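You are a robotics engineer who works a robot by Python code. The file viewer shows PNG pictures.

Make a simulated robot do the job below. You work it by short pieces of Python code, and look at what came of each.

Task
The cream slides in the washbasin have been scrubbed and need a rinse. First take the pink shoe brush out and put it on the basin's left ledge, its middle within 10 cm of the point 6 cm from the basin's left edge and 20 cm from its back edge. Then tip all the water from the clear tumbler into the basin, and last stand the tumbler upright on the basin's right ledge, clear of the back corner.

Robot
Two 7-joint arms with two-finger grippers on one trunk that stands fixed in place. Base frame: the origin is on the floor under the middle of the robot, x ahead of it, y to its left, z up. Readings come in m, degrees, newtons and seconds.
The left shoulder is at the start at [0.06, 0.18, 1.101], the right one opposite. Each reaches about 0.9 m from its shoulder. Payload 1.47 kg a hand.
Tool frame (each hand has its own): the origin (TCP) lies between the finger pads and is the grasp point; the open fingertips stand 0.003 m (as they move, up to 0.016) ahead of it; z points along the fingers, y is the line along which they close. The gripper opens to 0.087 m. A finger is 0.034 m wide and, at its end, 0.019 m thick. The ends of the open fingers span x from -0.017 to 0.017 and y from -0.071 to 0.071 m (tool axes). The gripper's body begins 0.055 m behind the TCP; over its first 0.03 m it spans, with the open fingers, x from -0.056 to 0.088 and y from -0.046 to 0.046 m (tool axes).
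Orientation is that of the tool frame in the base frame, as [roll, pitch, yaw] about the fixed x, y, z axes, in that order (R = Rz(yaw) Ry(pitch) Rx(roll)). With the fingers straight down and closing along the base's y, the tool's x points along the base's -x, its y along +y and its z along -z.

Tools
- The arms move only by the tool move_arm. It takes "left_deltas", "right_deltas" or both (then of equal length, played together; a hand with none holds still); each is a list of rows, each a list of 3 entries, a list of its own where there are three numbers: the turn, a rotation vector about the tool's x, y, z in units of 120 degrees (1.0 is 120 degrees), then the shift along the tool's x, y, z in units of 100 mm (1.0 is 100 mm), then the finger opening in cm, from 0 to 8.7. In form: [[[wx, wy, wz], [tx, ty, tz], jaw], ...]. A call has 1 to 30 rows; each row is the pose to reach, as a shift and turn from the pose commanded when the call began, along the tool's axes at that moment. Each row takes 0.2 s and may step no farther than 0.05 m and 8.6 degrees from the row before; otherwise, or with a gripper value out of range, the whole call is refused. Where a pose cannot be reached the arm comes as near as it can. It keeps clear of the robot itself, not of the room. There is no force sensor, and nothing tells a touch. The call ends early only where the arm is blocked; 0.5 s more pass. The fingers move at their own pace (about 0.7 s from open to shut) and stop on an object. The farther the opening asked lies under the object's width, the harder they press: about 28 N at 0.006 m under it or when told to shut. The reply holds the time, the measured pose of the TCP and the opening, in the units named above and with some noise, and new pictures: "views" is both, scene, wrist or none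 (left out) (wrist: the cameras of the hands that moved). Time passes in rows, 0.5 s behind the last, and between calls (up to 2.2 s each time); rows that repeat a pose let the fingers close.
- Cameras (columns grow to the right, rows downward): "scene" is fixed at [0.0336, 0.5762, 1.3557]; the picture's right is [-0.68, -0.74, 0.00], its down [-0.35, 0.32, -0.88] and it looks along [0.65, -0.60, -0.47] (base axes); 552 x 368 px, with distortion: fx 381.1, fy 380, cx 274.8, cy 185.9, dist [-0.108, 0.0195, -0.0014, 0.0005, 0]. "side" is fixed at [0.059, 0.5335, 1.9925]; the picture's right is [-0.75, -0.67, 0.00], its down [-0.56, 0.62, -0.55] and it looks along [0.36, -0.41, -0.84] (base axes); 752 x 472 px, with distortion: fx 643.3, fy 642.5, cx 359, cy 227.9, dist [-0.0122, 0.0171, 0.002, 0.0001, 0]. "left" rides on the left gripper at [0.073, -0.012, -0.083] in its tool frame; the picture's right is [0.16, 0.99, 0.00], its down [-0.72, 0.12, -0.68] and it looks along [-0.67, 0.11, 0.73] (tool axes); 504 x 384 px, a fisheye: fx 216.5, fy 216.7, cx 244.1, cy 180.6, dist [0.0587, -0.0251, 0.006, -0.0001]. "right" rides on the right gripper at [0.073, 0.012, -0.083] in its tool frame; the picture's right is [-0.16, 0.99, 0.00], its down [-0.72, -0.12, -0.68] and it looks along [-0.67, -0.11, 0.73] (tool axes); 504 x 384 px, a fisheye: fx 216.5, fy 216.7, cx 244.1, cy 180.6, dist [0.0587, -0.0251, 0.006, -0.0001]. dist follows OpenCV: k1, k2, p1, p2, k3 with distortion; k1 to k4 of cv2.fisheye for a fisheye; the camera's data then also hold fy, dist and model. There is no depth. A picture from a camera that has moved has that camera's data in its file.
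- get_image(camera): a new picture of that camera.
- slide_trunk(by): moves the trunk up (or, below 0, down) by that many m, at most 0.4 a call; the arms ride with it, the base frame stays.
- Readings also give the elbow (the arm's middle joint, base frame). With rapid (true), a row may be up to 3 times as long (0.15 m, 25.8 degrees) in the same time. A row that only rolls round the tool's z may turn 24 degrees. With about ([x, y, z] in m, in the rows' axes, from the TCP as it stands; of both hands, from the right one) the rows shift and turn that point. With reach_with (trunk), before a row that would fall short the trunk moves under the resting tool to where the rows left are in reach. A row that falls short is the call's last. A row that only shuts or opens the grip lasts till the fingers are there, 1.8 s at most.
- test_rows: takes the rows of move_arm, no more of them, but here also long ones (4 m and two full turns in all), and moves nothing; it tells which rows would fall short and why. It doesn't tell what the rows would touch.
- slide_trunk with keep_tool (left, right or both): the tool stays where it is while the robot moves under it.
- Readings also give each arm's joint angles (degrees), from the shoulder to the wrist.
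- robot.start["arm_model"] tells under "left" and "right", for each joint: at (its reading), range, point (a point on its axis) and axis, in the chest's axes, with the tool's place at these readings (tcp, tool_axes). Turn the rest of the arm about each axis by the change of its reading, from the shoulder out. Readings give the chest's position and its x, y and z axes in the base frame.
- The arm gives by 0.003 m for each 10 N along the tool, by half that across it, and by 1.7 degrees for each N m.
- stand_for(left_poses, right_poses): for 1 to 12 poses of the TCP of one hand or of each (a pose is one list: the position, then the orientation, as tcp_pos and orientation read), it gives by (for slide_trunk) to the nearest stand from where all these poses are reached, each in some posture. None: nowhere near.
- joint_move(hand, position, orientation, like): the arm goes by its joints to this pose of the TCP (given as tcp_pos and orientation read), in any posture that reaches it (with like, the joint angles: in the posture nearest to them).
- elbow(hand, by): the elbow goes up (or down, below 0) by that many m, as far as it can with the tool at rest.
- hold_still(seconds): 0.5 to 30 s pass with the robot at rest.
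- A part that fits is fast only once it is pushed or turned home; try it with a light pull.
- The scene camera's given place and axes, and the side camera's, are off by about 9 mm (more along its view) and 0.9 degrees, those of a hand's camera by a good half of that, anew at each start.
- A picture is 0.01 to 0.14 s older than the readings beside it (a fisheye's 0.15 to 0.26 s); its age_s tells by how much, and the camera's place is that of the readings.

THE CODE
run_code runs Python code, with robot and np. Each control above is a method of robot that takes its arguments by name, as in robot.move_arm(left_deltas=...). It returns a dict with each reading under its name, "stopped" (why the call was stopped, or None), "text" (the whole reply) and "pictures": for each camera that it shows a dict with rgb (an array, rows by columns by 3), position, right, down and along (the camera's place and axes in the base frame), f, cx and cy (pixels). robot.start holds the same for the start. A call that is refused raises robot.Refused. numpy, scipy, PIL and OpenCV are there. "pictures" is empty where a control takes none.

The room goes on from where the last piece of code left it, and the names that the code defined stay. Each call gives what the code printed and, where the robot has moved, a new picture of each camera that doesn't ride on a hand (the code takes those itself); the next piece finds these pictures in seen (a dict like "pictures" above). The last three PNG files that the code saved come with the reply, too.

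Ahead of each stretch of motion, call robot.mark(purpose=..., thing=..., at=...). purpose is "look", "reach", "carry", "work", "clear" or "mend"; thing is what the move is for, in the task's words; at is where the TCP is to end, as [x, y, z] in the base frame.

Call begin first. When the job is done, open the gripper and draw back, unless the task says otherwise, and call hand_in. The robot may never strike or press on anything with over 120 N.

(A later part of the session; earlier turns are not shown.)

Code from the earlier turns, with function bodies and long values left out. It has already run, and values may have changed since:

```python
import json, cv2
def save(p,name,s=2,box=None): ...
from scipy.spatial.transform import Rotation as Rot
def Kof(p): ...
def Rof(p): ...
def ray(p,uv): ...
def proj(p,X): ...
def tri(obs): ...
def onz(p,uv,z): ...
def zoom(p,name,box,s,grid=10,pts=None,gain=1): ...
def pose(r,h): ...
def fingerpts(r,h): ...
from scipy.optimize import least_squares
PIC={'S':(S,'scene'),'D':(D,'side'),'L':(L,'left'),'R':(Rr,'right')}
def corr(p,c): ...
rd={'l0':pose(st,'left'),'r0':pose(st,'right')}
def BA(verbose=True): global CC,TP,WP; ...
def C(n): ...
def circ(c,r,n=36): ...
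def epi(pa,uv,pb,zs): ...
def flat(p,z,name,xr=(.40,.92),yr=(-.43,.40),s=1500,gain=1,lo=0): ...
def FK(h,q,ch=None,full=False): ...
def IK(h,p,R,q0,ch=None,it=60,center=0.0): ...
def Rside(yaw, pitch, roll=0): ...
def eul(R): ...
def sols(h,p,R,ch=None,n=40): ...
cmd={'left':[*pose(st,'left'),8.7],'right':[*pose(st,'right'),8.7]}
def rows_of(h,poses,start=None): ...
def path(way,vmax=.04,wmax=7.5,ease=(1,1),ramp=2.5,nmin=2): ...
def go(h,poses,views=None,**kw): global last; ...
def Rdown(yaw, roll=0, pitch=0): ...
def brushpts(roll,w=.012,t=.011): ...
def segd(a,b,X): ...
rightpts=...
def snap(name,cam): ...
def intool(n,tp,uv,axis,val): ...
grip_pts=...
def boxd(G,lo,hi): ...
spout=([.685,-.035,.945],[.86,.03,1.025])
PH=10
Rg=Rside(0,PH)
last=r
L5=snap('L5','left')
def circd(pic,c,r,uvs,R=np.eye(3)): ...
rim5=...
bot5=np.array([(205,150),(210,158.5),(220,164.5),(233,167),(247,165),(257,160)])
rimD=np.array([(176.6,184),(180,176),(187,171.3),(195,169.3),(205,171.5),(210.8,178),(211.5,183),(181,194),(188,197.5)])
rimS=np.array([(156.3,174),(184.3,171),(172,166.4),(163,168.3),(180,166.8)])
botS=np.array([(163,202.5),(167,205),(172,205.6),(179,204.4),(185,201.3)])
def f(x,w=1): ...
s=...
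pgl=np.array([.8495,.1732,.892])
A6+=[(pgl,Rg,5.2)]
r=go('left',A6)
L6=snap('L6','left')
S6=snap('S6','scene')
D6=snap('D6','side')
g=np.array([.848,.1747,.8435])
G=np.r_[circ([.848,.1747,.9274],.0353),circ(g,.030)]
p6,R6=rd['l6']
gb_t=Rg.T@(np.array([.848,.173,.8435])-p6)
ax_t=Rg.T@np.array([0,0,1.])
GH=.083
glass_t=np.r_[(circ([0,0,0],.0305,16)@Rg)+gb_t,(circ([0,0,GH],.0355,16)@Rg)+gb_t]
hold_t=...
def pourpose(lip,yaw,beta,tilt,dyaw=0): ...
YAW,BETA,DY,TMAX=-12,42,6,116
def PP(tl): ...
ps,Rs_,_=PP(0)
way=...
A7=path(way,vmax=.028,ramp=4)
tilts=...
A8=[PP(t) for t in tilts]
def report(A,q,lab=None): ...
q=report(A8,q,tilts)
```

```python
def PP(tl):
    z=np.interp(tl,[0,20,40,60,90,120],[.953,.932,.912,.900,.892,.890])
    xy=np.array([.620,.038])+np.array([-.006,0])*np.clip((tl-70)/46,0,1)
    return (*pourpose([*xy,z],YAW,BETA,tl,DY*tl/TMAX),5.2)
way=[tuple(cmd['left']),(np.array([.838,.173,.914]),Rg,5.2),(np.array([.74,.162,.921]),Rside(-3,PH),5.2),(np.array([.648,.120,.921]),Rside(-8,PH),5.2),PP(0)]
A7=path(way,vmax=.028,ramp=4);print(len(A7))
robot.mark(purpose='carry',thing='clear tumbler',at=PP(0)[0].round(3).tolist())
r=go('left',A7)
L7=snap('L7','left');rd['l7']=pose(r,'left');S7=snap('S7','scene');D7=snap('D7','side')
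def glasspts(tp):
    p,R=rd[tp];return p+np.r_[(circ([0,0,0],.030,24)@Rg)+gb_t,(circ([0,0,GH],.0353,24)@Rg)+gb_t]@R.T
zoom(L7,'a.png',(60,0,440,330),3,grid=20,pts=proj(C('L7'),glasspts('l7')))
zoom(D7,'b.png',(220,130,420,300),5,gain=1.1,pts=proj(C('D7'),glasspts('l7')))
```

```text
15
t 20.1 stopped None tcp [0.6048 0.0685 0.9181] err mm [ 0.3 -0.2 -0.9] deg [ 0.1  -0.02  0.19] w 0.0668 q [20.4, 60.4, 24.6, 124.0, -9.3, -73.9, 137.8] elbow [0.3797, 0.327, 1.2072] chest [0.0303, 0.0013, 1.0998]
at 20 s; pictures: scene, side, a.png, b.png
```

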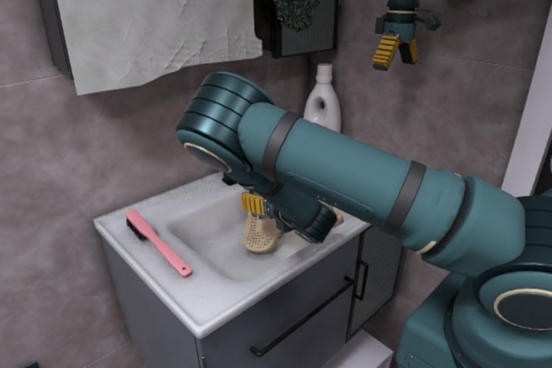

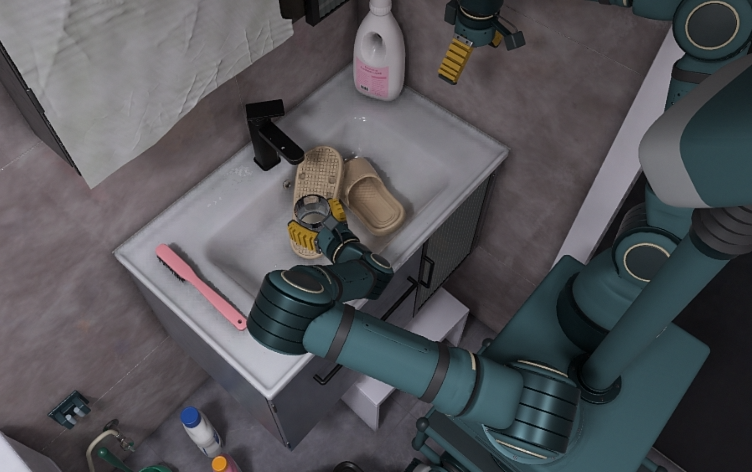

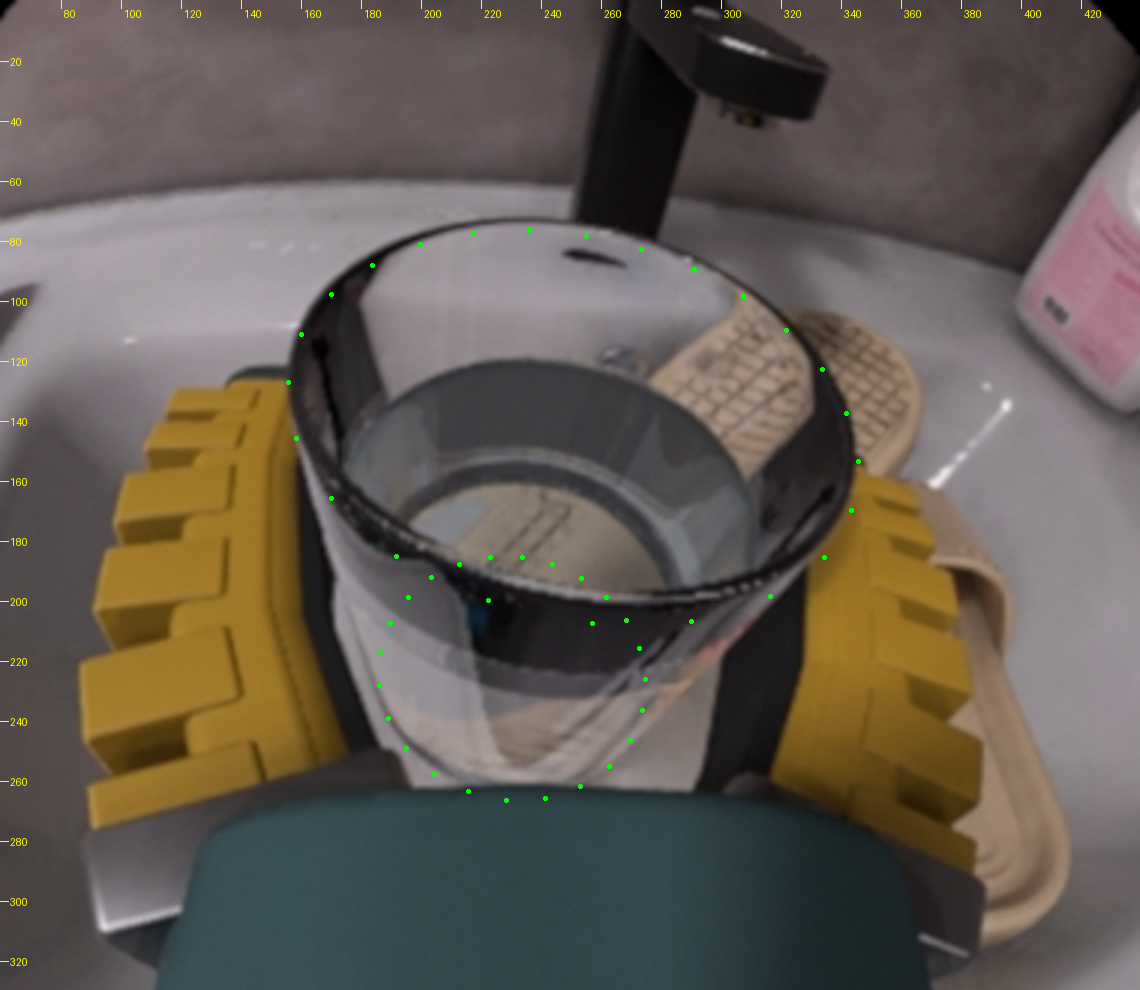

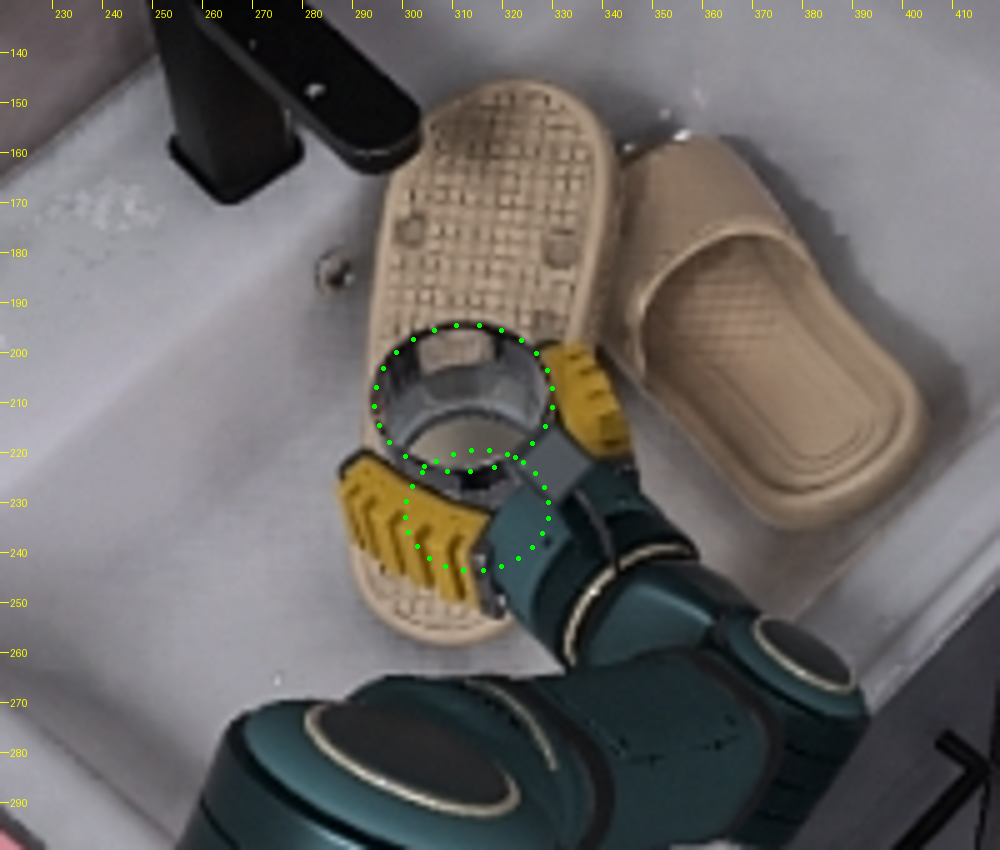

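```python
A8=[PP(t) for t in tilts]
t=robot.test_rows(left_deltas=rows_of('left',A8));print(t['text'])
print(min(boxd(p+np.r_[glass_t,hold_t]@R.T,*spout) for p,R,j in A8))
assert 'every row is in reach' in t['text']
robot.mark(purpose='work',thing='water from the clear tumbler',at=A8[-1][0].round(3).tolist())
r=go('left',A8)
L8=snap('L8','left');rd['l8']=pose(r,'left');S8=snap('S8','scene');D8=snap('D8','side');R8=snap('R8','right')
zoom(L8,'a.png',(60,0,440,330),3,grid=20,pts=proj(C('L8'),glasspts('l8')))
zoom(D8,'b.png',(220,130,420,300),5,gain=1.1)
zoom(S8,'c.png',(190,110,370,290),5,gain=1.2)
```

```text
every row is in reach
0.028245309337351386
t 25.6 stopped None tcp [0.6061 0.0506 0.9354] err mm [-0.3 -1.1 -0.6] deg [-0.17 -0.28 -0.14] w 0.0668 q [-22.7, 65.1, 5.6, 86.7, 97.8, -85.9, 15.8] elbow [0.376, 0.0947, 1.2604] chest [0.0302, 0.0014, 1.0995]
at 26 s; pictures: scene, side, a.png, b.png, c.png
```

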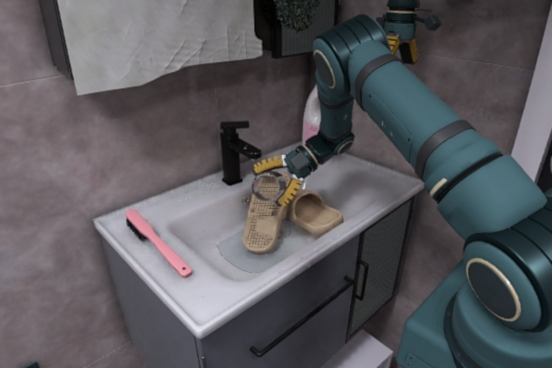

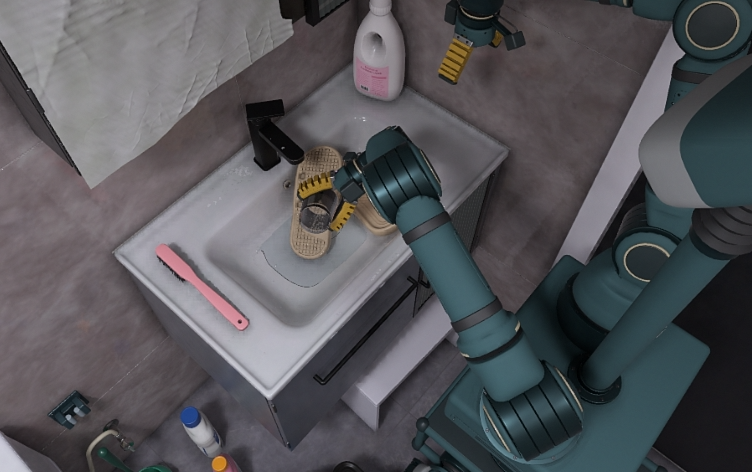

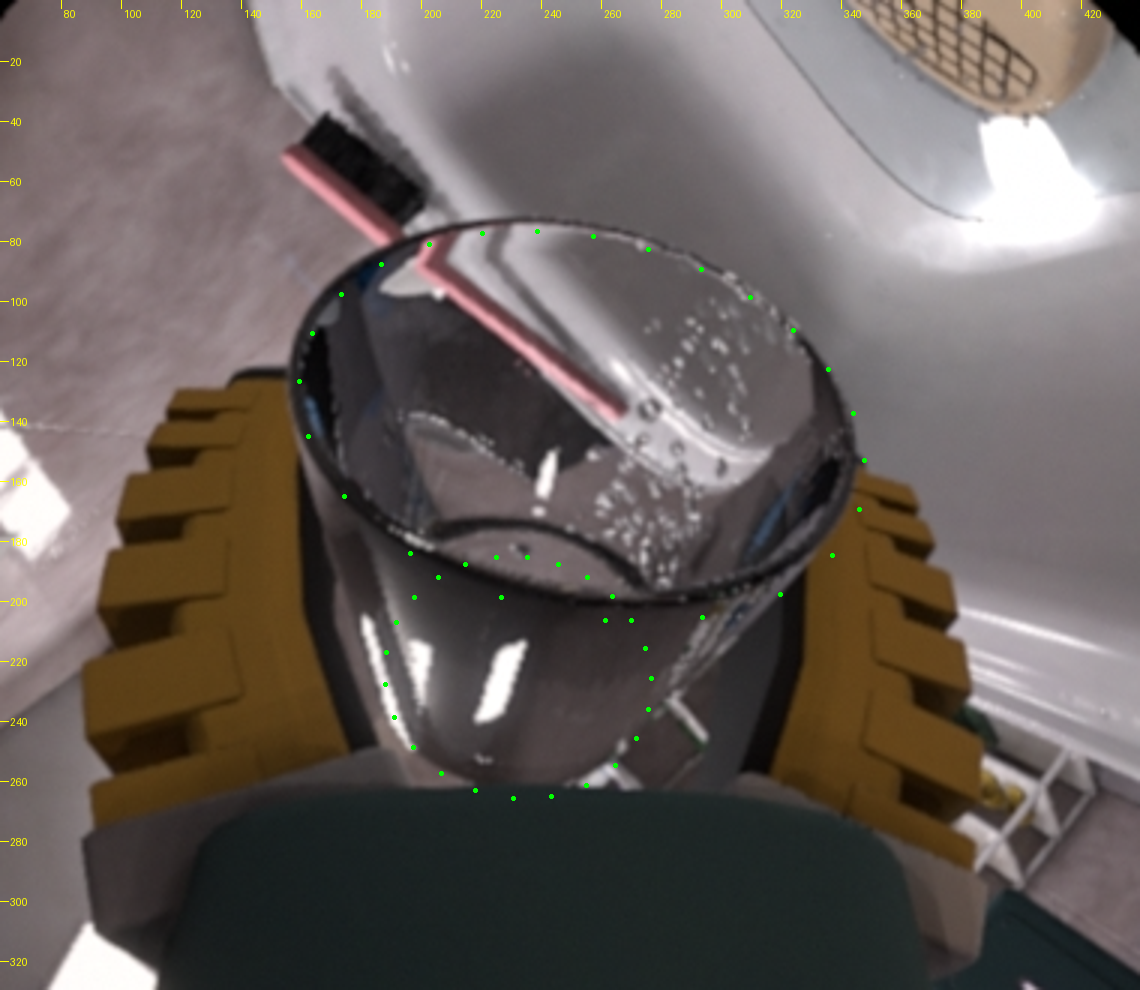

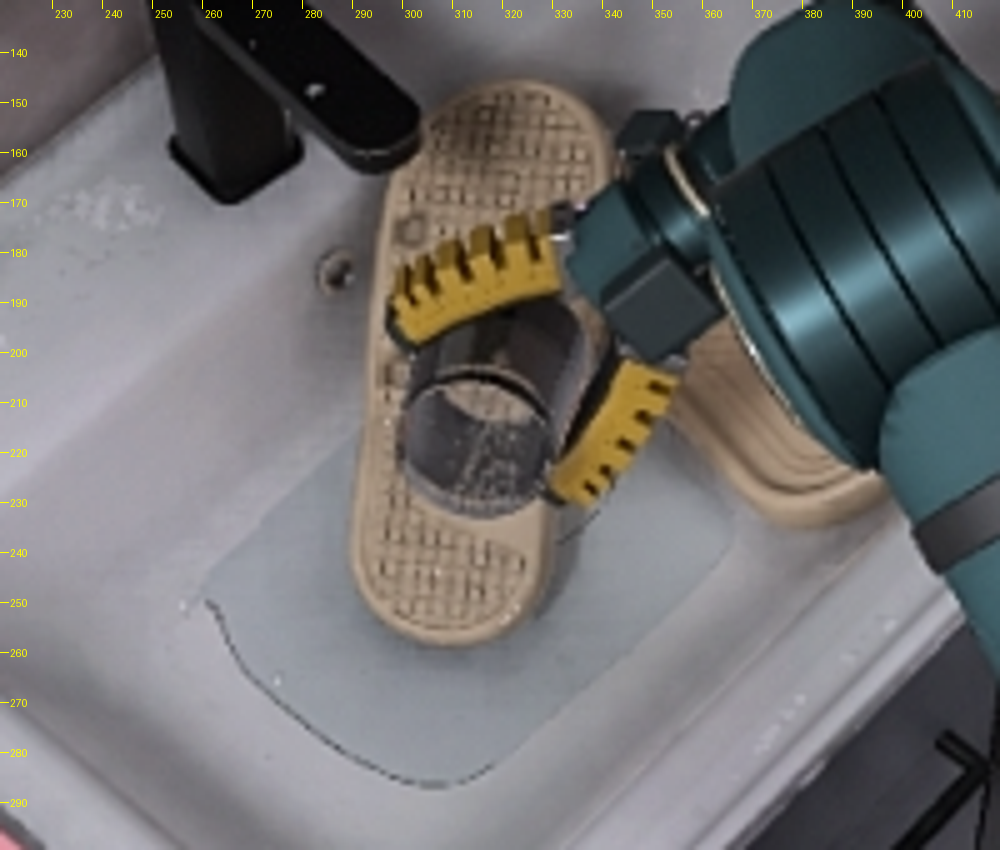

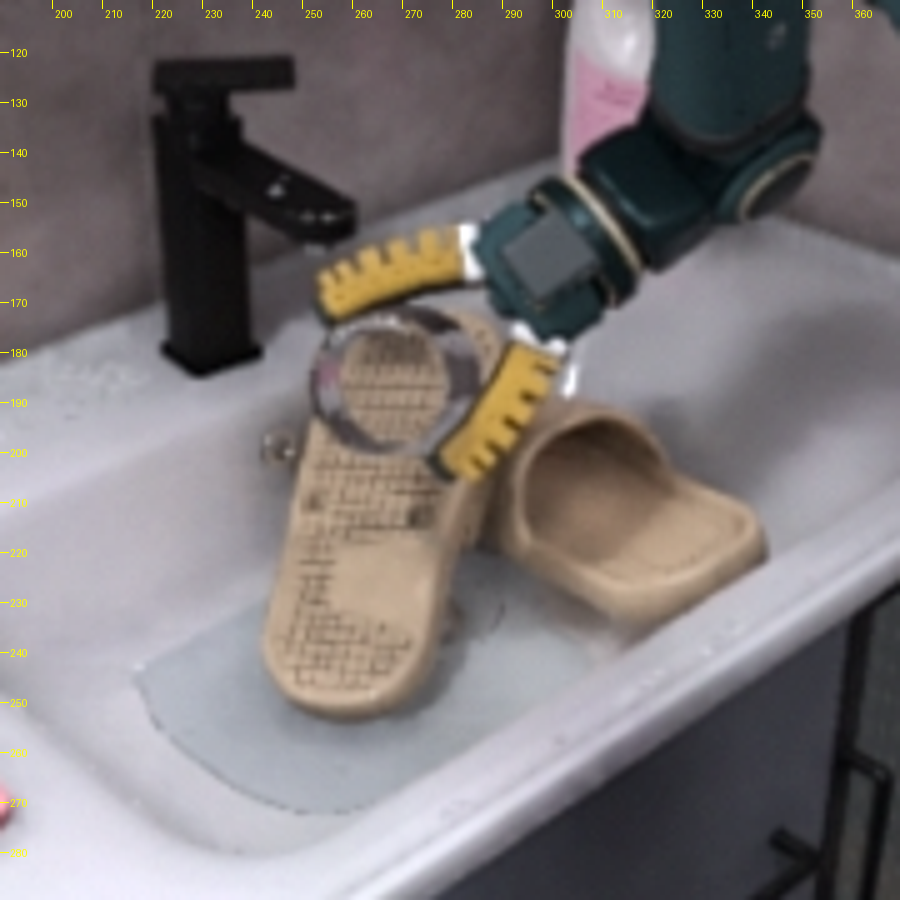

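```python
flat(C('R'),.8435,'a.png',xr=(.41,.80),yr=(-.43,-.18),s=2400,gain=3.5,lo=100)
flat(C('D8'),.8435,'b.png',xr=(.41,.80),yr=(-.43,-.18),s=2400,gain=4,lo=75)
flat(C('S'),.8435,'c.png',xr=(.41,.80),yr=(-.43,-.18),s=2400,gain=4,lo=75)
for nme in ['R','D','S','D8']:
    ys=np.arange(-.42,-.22,.005);prof=[]
    for y in ys:
        uv=proj(C(nme),[[x,y,.8435] for x in np.linspace(.52,.64,25)]).astype(np.float32)
        prof.append(cv2.remap(PIC[nme][0]['rgb'].astype(np.float32).mean(2),uv[:,:1].copy(),uv[:,1:].copy(),cv2.INTER_LINEAR).mean())
    print(nme,[(int(round(y*1000)),int(v)) for y,v in zip(ys,prof)])
```

```text
R [(-420, 117), (-415, 112), (-410, 102), (-405, 90), (-400, 103), (-395, 124), (-390, 138), (-385, 135), (-380, 129), (-375, 125), (-370, 126), (-365, 128), (-360, 130), (-355, 132), (-350, 132), (-345, 131), (-340, 129), (-335, 127), (-330, 125), (-325, 123), (-320, 122), (-315, 120), (-310, 119), (-305, 117), (-300, 116), (-295, 115), (-290, 114), (-285, 113), (-280, 113), (-275, 115), (-270, 117), (-265, 118), (-260, 120), (-255, 122), (-250, 124), (-245, 125), (-240, 126), (-235, 126), (-230, 124), (-225, 121)]
D [(-420, 77), (-415, 71), (-410, 63), (-405, 76), (-400, 87), (-395, 110), (-390, 112), (-385, 108), (-380, 103), (-375, 99), (-370, 100), (-365, 102), (-360, 104), (-355, 105), (-350, 105), (-345, 103), (-340, 102), (-335, 101), (-330, 99), (-325, 98), (-320, 97), (-315, 96), (-310, 95), (-305, 93), (-300, 92), (-295, 91), (-290, 91), (-285, 90), (-280, 88), (-275, 88), (-270, 89), (-265, 91), (-260, 92), (-255, 94), (-250, 95), (-245, 96), (-240, 97), (-235, 98), (-230, 98), (-225, 99)]
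S [(-420, 70), (-415, 75), (-410, 87), (-405, 100), (-400, 111), (-395, 115), (-390, 115), (-385, 113), (-380, 111), (-375, 109), (-370, 108), (-365, 109), (-360, 109), (-355, 110), (-350, 110), (-345, 110), (-340, 110), (-335, 109), (-330, 108), (-325, 106), (-320, 105), (-315, 104), (-310, 103), (-305, 102), (-300, 100), (-295, 99), (-290, 98), (-285, 97), (-280, 96), (-275, 96), (-270, 95), (-265, 95), (-260, 95), (-255, 96), (-250, 96), (-245, 96), (-240, 96), (-235, 97), (-230, 97), (-225, 98)]
D8 [(-420, 75), (-415, 69), (-410, 61), (-405, 73), (-400, 85), (-395, 107), (-390, 109), (-385, 105), (-380, 100), (-375, 97), (-370, 97), (-365, 100), (-360, 100), (-355, 100), (-350, 98), (-345, 96), (-340, 93), (-335, 90), (-330, 88), (-325, 86), (-320, 84), (-315, 83), (-310, 82), (-305, 81), (-300, 81), (-295, 81), (-290, 82), (-285, 83), (-280, 82), (-275, 75), (-270, 70), (-265, 63), (-260, 64), (-255, 60), (-250, 57), (-245, 51), (-240, 45), (-235, 41), (-230, 38), (-225, 36)]
at 26 s; pictures: a.png, b.png, c.png
```

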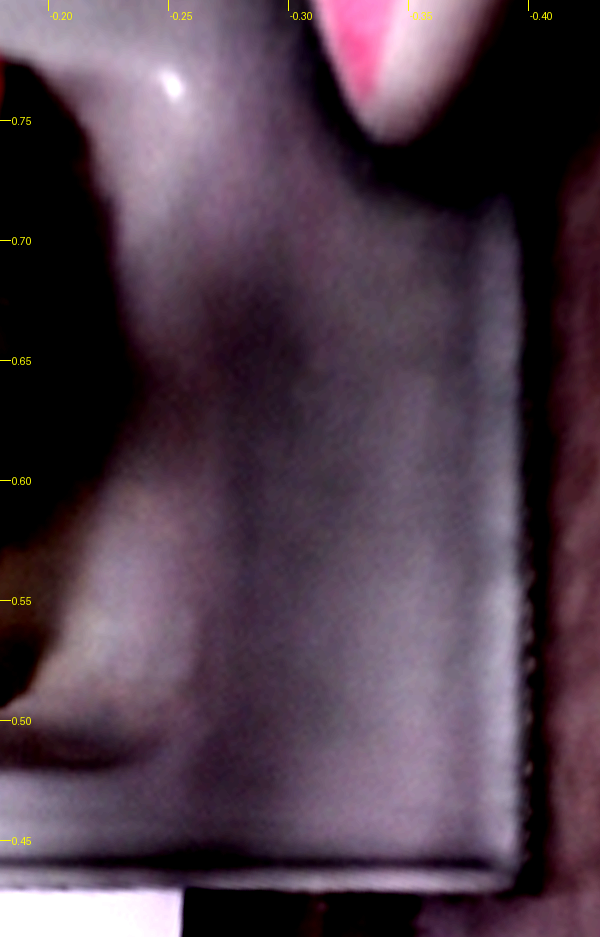

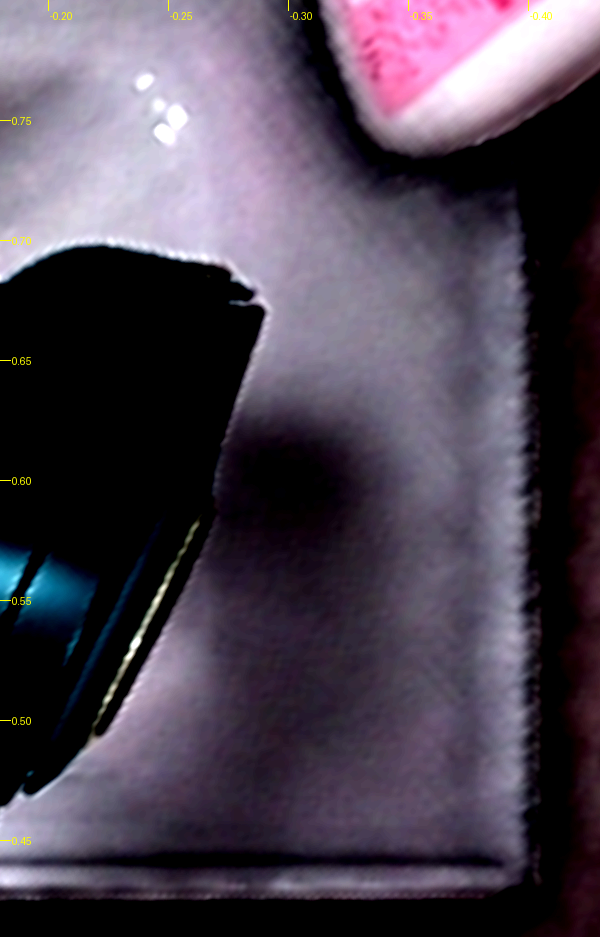

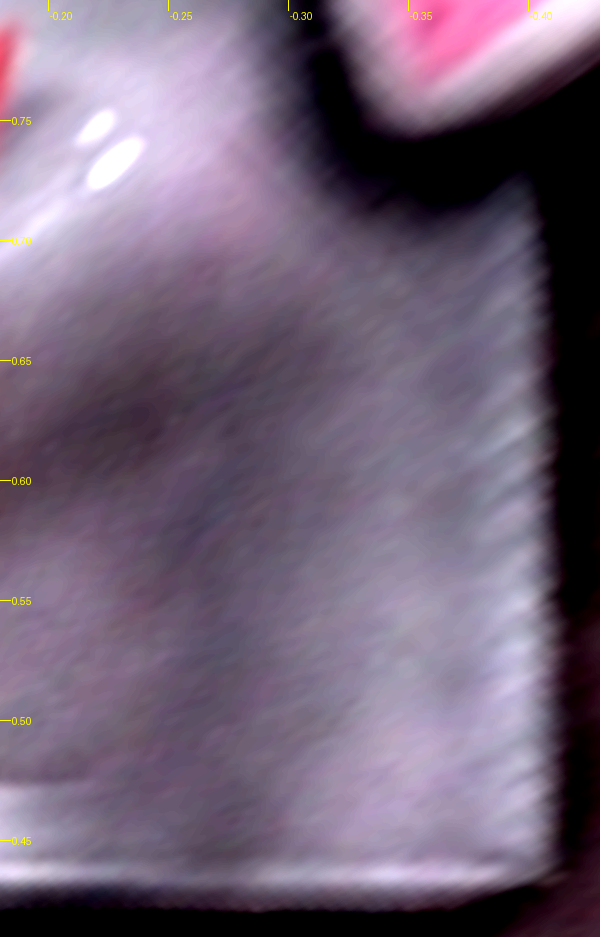

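```python
YP=-52
Rp=Rside(YP,PH);gt=np.array([.585,-.326,.8435]);pplace=gt-Rp@gb_t;print(pplace)
def Rt(tl,yaw): return pourpose([0,0,0],YAW,BETA,tl,yaw-YAW)[1]
pc_=cmd['left'][0]
way=[tuple(cmd['left']),
 (np.array([.598,.040,.933]),Rt(85,-8),5.2),
 (np.array([.592,-.030,.932]),Rt(52,-17),5.2),
 (np.array([.588,-.150,.930]),Rt(22,-32),5.2),
 (np.array([.586,-.275,.922]),Rt(3,-47),5.2),
 (pplace+[0,0.002,.013],Rp,5.2)]
A9=path(way,vmax=.04,wmax=8.0,ramp=2.5,ease=(.8,1.4));print(len(A9))
q=report(A9,last['left_joint angles'])
print(robot.test_rows(left_deltas=rows_of('left',A9+[(pplace,Rp,5.2)]))['text'])
```

```text
[ 0.58666966 -0.32748736  0.8925    ]
20
0 [0.606 0.052 0.936] [-22.  64.   6.  87.  98. -85.  17.] low [0.578 0.035 0.888] spout 0.029 miny -0.089 R 0.17 elb [0.38 0.1  1.26] wr [ 0.54 -0.1   1.04] 
1 [0.604 0.051 0.935] [-22.  62.   7.  91.  96. -81.  23.] low [0.579 0.031 0.887] spout 0.031 miny -0.088 R 0.17 elb [0.37 0.1  1.27] wr [ 0.53 -0.09  1.04] 0.002 5.9
2 [0.602 0.048 0.934] [-21.  60.   8.  95.  94. -76.  30.] low [0.58  0.023 0.887] spout 0.036 miny -0.088 R 0.17 elb [0.37 0.12 1.28] wr [ 0.52 -0.08  1.05] 0.003 7.9
3 [0.6   0.044 0.933] [-20.  57.   8.  99.  91. -71.  38.] low [0.581 0.014 0.888] spout 0.040 miny -0.089 R 0.17 elb [0.36 0.13 1.3 ] wr [ 0.51 -0.07  1.06] 0.004 7.9
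4 [0.598 0.04  0.933] [-19.  55.   9. 103.  86. -66.  46.] low [0.582 0.005 0.89 ] spout 0.041 miny -0.090 R 0.18 elb [0.36 0.14 1.3 ] wr [ 0.49 -0.06  1.06] 0.005 7.9
5 [0.596 0.031 0.933] [-18.  53.   9. 106.  80. -62.  55.] low [0.561 0.017 0.889] spout 0.043 miny -0.093 R 0.19 elb [0.36 0.15 1.31] wr [ 0.48 -0.05  1.06] 0.009 7.8
6 [0.595 0.016 0.932] [-18.  52.  10. 109.  74. -58.  64.] low [0.577 0.046 0.888] spout 0.046 miny -0.100 R 0.19 elb [0.35 0.15 1.32] wr [ 0.47 -0.04  1.06] 0.015 7.8
7 [ 0.594 -0.003  0.932] [-17.  52.  11. 112.  66. -56.  73.] low [0.579 0.023 0.883] spout 0.047 miny -0.108 R 0.19 elb [0.35 0.15 1.32] wr [ 0.46 -0.04  1.06] 0.019 7.9
8 [ 0.592 -0.023  0.932] [-16.  53.  12. 113.  57. -54.  83.] low [ 0.582 -0.003  0.88 ] spout 0.050 miny -0.117 R 0.20 elb [0.36 0.16 1.31] wr [ 0.45 -0.04  1.05] 0.021 7.9
9 [ 0.591 -0.045  0.932] [-15.  54.  14. 115.  48. -54.  92.] low [ 0.585 -0.031  0.877] spout 0.057 miny -0.126 R 0.20 elb [0.36 0.16 1.31] wr [ 0.44 -0.04  1.05] 0.022 7.8
10 [ 0.59  -0.07   0.931] [-13.  55.  17. 115.  39. -54. 100.] low [ 0.587 -0.062  0.875] spout 0.062 miny -0.136 R 0.21 elb [0.37 0.16 1.3 ] wr [ 0.43 -0.05  1.04] 0.025 7.8
11 [ 0.589 -0.099  0.931] [-11.  58.  19. 114.  30. -54. 106.] low [ 0.588 -0.097  0.874] spout 0.069 miny -0.152 R 0.21 elb [0.38 0.17 1.28] wr [ 0.43 -0.05  1.03] 0.028 7.8
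12 [ 0.588 -0.13   0.93 ] [ -9.  61.  22. 113.  21. -55. 112.] low [ 0.589 -0.134  0.874] spout 0.083 miny -0.183 R 0.21 elb [0.39 0.17 1.26] wr [ 0.43 -0.06  1.02] 0.031 7.9
13 [ 0.588 -0.164  0.93 ] [ -8.  65.  25. 110.  13. -54. 116.] low [ 0.589 -0.175  0.874] spout 0.106 miny -0.216 R 0.21 elb [0.4  0.16 1.24] wr [ 0.43 -0.08  1.  ] 0.034 7.8
14 [ 0.587 -0.2    0.928] [ -7.  69.  28. 106.   5. -52. 121.] low [ 0.588 -0.218  0.874] spout 0.136 miny -0.249 R 0.22 elb [0.41 0.16 1.21] wr [ 0.44 -0.09  0.99] 0.036 7.8
15 [ 0.586 -0.239  0.926] [ -6.  74.  31. 101.  -3. -49. 125.] low [ 0.585 -0.262  0.873] spout 0.166 miny -0.285 R 0.22 elb [0.41 0.15 1.18] wr [ 0.45 -0.11  0.97] 0.039 7.6
16 [ 0.586 -0.278  0.922] [ -6.  79.  33.  95. -10. -45. 128.] low [ 0.583 -0.305  0.871] spout 0.201 miny -0.320 R 0.21 elb [0.42 0.13 1.15] wr [ 0.46 -0.14  0.96] 0.039 6.1
17 [ 0.586 -0.305  0.914] [ -7.  83.  35.  90. -14. -42. 130.] low [ 0.582 -0.333  0.864] spout 0.226 miny -0.345 R 0.22 elb [0.42 0.12 1.13] wr [ 0.46 -0.16  0.95] 0.028 3.3
18 [ 0.587 -0.32   0.908] [ -8.  86.  35.  86. -17. -40. 131.] low [ 0.57  -0.345  0.859] spout 0.235 miny -0.359 R 0.22 elb [0.42 0.11 1.12] wr [ 0.47 -0.17  0.94] 0.017 1.7
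19 [ 0.587 -0.325  0.906] [ -8.  87.  36.  85. -17. -40. 132.] low [ 0.604 -0.348  0.856] spout 0.238 miny -0.364 R 0.22 elb [0.42 0.11 1.12] wr [ 0.47 -0.18  0.94] 0.006 0.5
every row is in reach
at 26 s; pictures: scene, side
```

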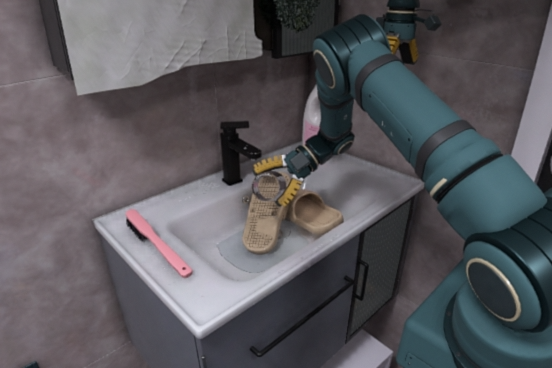

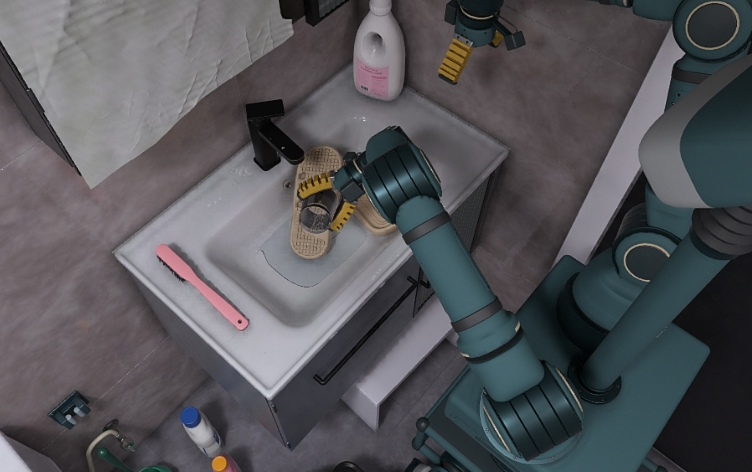

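```python
robot.mark(purpose='carry',thing='clear tumbler',at=pplace.round(3).tolist())
r=go('left',A9)
L9=snap('L9','left');rd['l9']=pose(r,'left');S9=snap('S9','scene');D9=snap('D9','side');R9=snap('R9','right')
zoom(L9,'a.png',(20,0,480,340),2.6,grid=20,pts=proj(C('L9'),glasspts('l9')),gain=1.2)
zoom(D9,'b.png',(370,70,520,220),6,gain=1.3,pts=proj(C('D9'),glasspts('l9')))
zoom(R9,'c.png',(140,10,320,180),5,gain=1.2,pts=proj(C('R9'),glasspts('l9')))
```

```text
t 30.0 stopped None tcp [ 0.5861 -0.327   0.9054] err mm [-0.6 -1.5 -0.1] deg [-0.03  0.04  0.  ] w 0.0668 q [-7.5, 87.5, 37.3, 85.1, -17.4, -39.4, 129.5] elbow [0.4186, 0.1094, 1.1123] chest [0.0302, 0.0012, 1.1002]
at 30 s; pictures: scene, side, a.png, b.png, c.png
```

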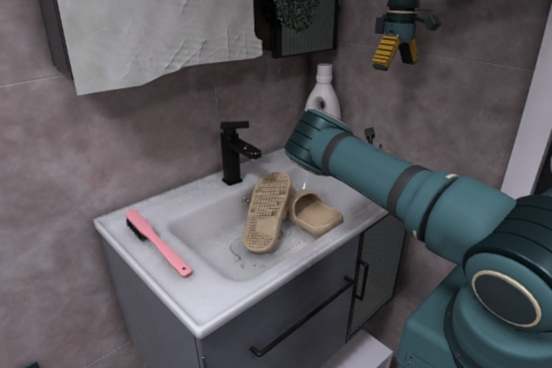

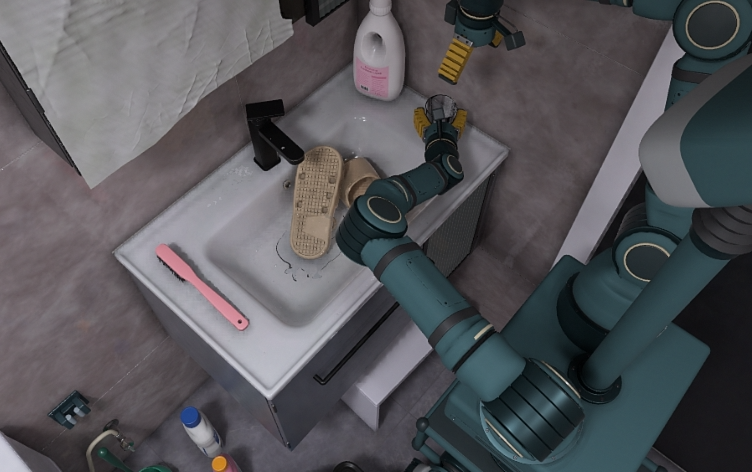

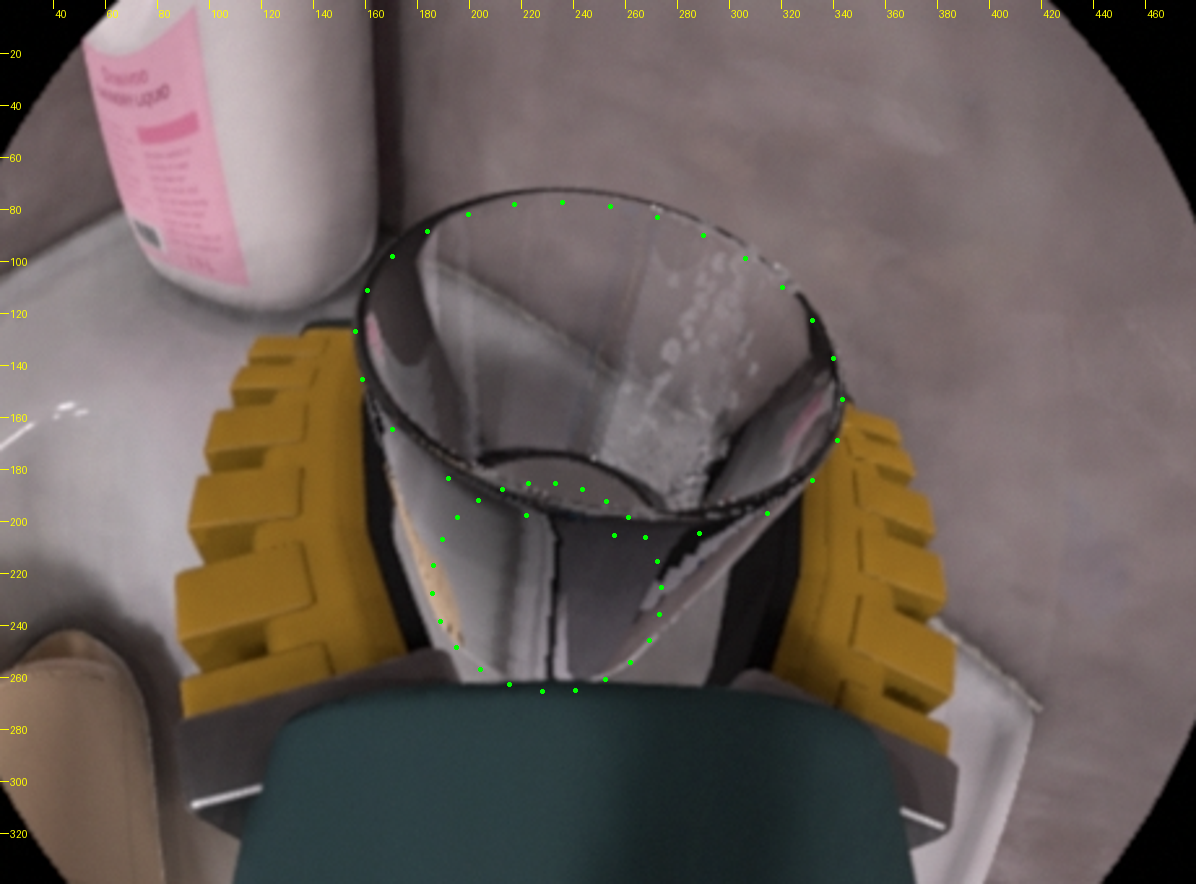

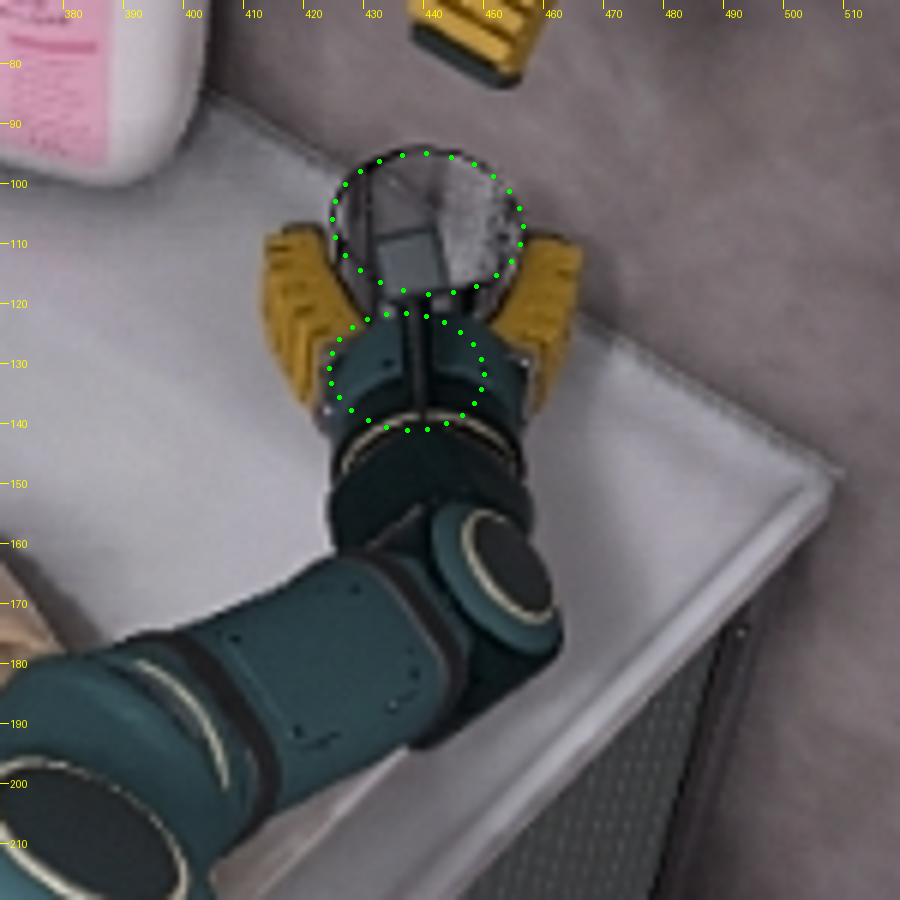

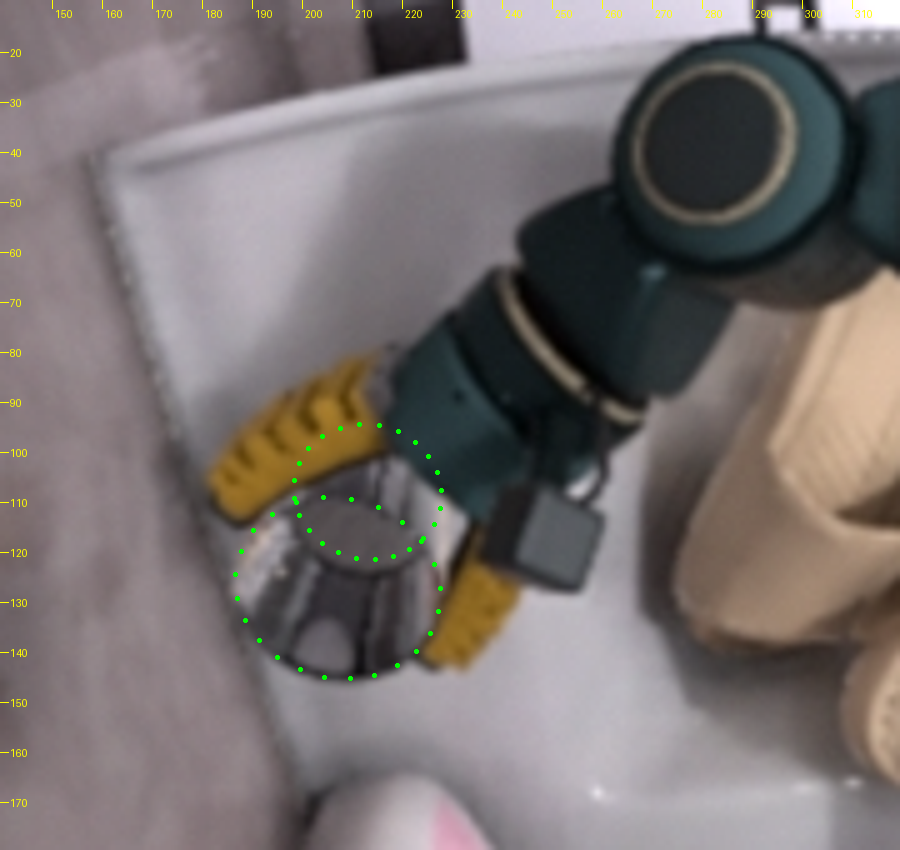

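```python
pf=pplace+np.array([0,.002,-.0008])
A10=path([tuple(cmd['left']),(pf,Rp,5.2)],vmax=.007,ramp=1.0)
A10+=[(pf,Rp,8.3)]
print(len(A10))
r=go('left',A10)
L10=snap('L10','left');rd['l10']=pose(r,'left');D10=snap('D10','side');R10=snap('R10','right')
zoom(L10,'a.png',(20,0,480,340),2.6,grid=20,pts=proj(C('L10'),glasspts('l10')),gain=1.2)
zoom(R10,'c.png',(140,10,320,180),5,gain=1.2,pts=proj(C('R10'),glasspts('l10')))
```

```text
4
t 31.1 stopped None tcp [ 0.5871 -0.3259  0.892 ] err mm [ 0.4 -0.4  0.3] deg [-0.1  -0.03 -0.2 ] w 0.0836 q [-7.5, 88.9, 36.3, 84.0, -19.4, -39.7, 131.1] elbow [0.4204, 0.1086, 1.1025] chest [0.0298, -0.0006, 1.1021]
at 31 s; pictures: scene, side, a.png, c.png
```

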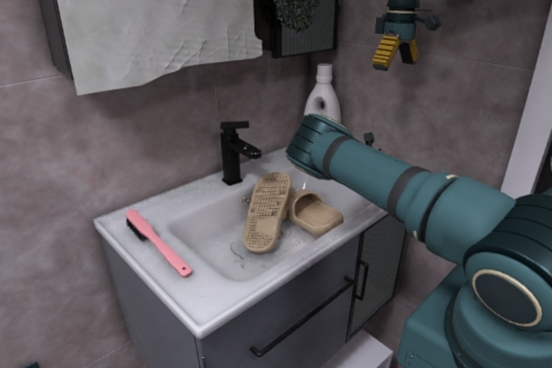

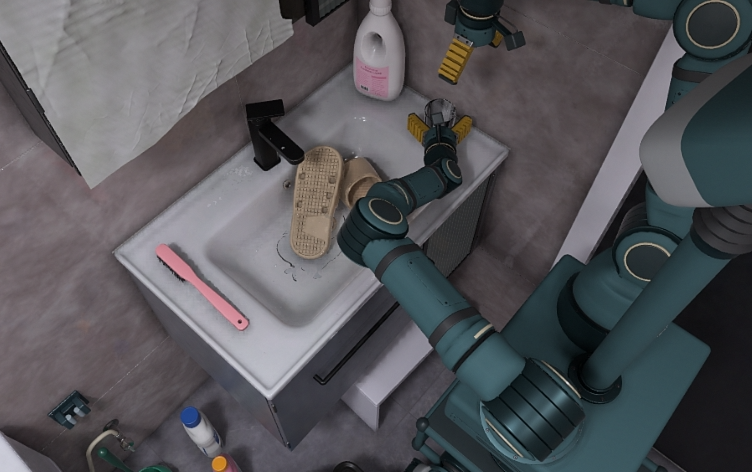

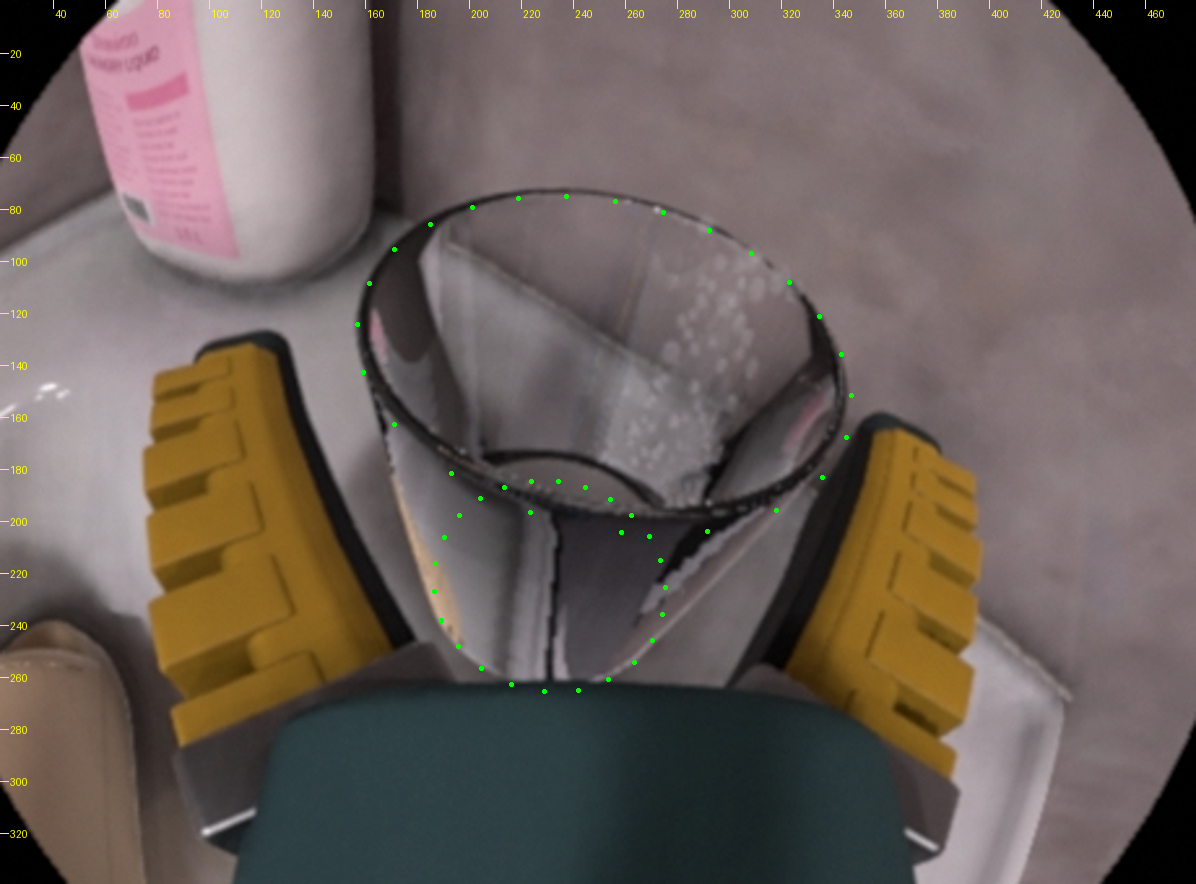

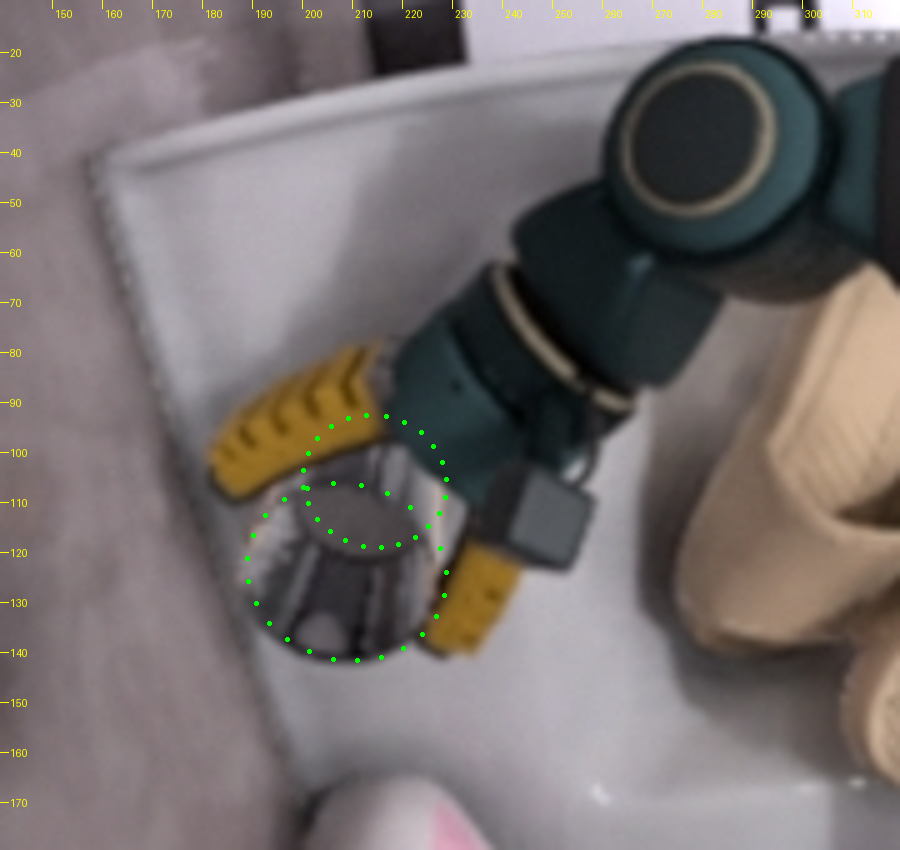

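```python
pend=np.array([.525,-.13,.975]);Rend=Rside(-40,PH+4)
way=[tuple(cmd['left']),(pf-Rp[:,2]*.06+[0,0,.008],Rp,8.7),(pend,Rend,8.7)]
A11=path(way,vmax=.04,ramp=2.5)
t=robot.test_rows(left_deltas=rows_of('left',A11));print(len(A11),t['text'])
q=last['left_joint angles'];cl=[]
for p,R,j in A11:
    q,e=IK('left',p,R,q);_,_,pts,_=FK('left',q,None,True);G=p+grip_pts@R.T
    cl.append((segd(pts[3],pts[5],rightpts),np.linalg.norm(G[:,None]-rightpts[None],axis=2).min(),G[:,2].min()))
print(np.min(cl,0))
assert 'every row is in reach' in t['text'] and np.min(cl,0)[1]>.06
robot.mark(purpose='clear',thing='clear tumbler',at=pend.tolist())
r=go('left',A11)
L11=snap('L11','left');S11=snap('S11','scene');D11=snap('D11','side');R11=snap('R11','right')
G=np.r_[circ([.5855,-.3245,.8435],.03,24),circ([.5855,-.3245,.927],.0353,24)]
zoom(L11,'a.png',(60,0,440,300),3,grid=20,gain=1.2,pts=proj(C('L11'),G))
zoom(D11,'b.png',(100,40,520,410),2.6,grid=0,gain=1.2)
zoom(R11,'c.png',(140,10,320,180),5,gain=1.2,pts=proj(C('R11'),G))
h=tri([(C('S11'),(183.5,268)),(C('D11'),(240,323))]);e=tri([(C('S11'),(130,210)),(C('D11'),(159,245))]);print(h,e)
```

```text
9 every row is in reach
[0.23011875 0.11992534 0.85189698]
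t 33.4 stopped None tcp [ 0.5253 -0.1304  0.9756] err mm [ 0.3 -0.4  0.6] deg [0. 0. 0.] w 0.0869 q [8.6, 61.5, 36.8, 126.7, -4.4, -58.5, 126.9] elbow [0.3935, 0.256, 1.2299] chest [0.0293, 0.0002, 1.1015]
(array([0.5702, 0.3123, 0.8642]), [0.0003, 0.0003]) (array([0.8096, 0.3078, 0.8874]), [0.0, 0.0])
at 33 s; pictures: scene, side, a.png, b.png, c.png
```

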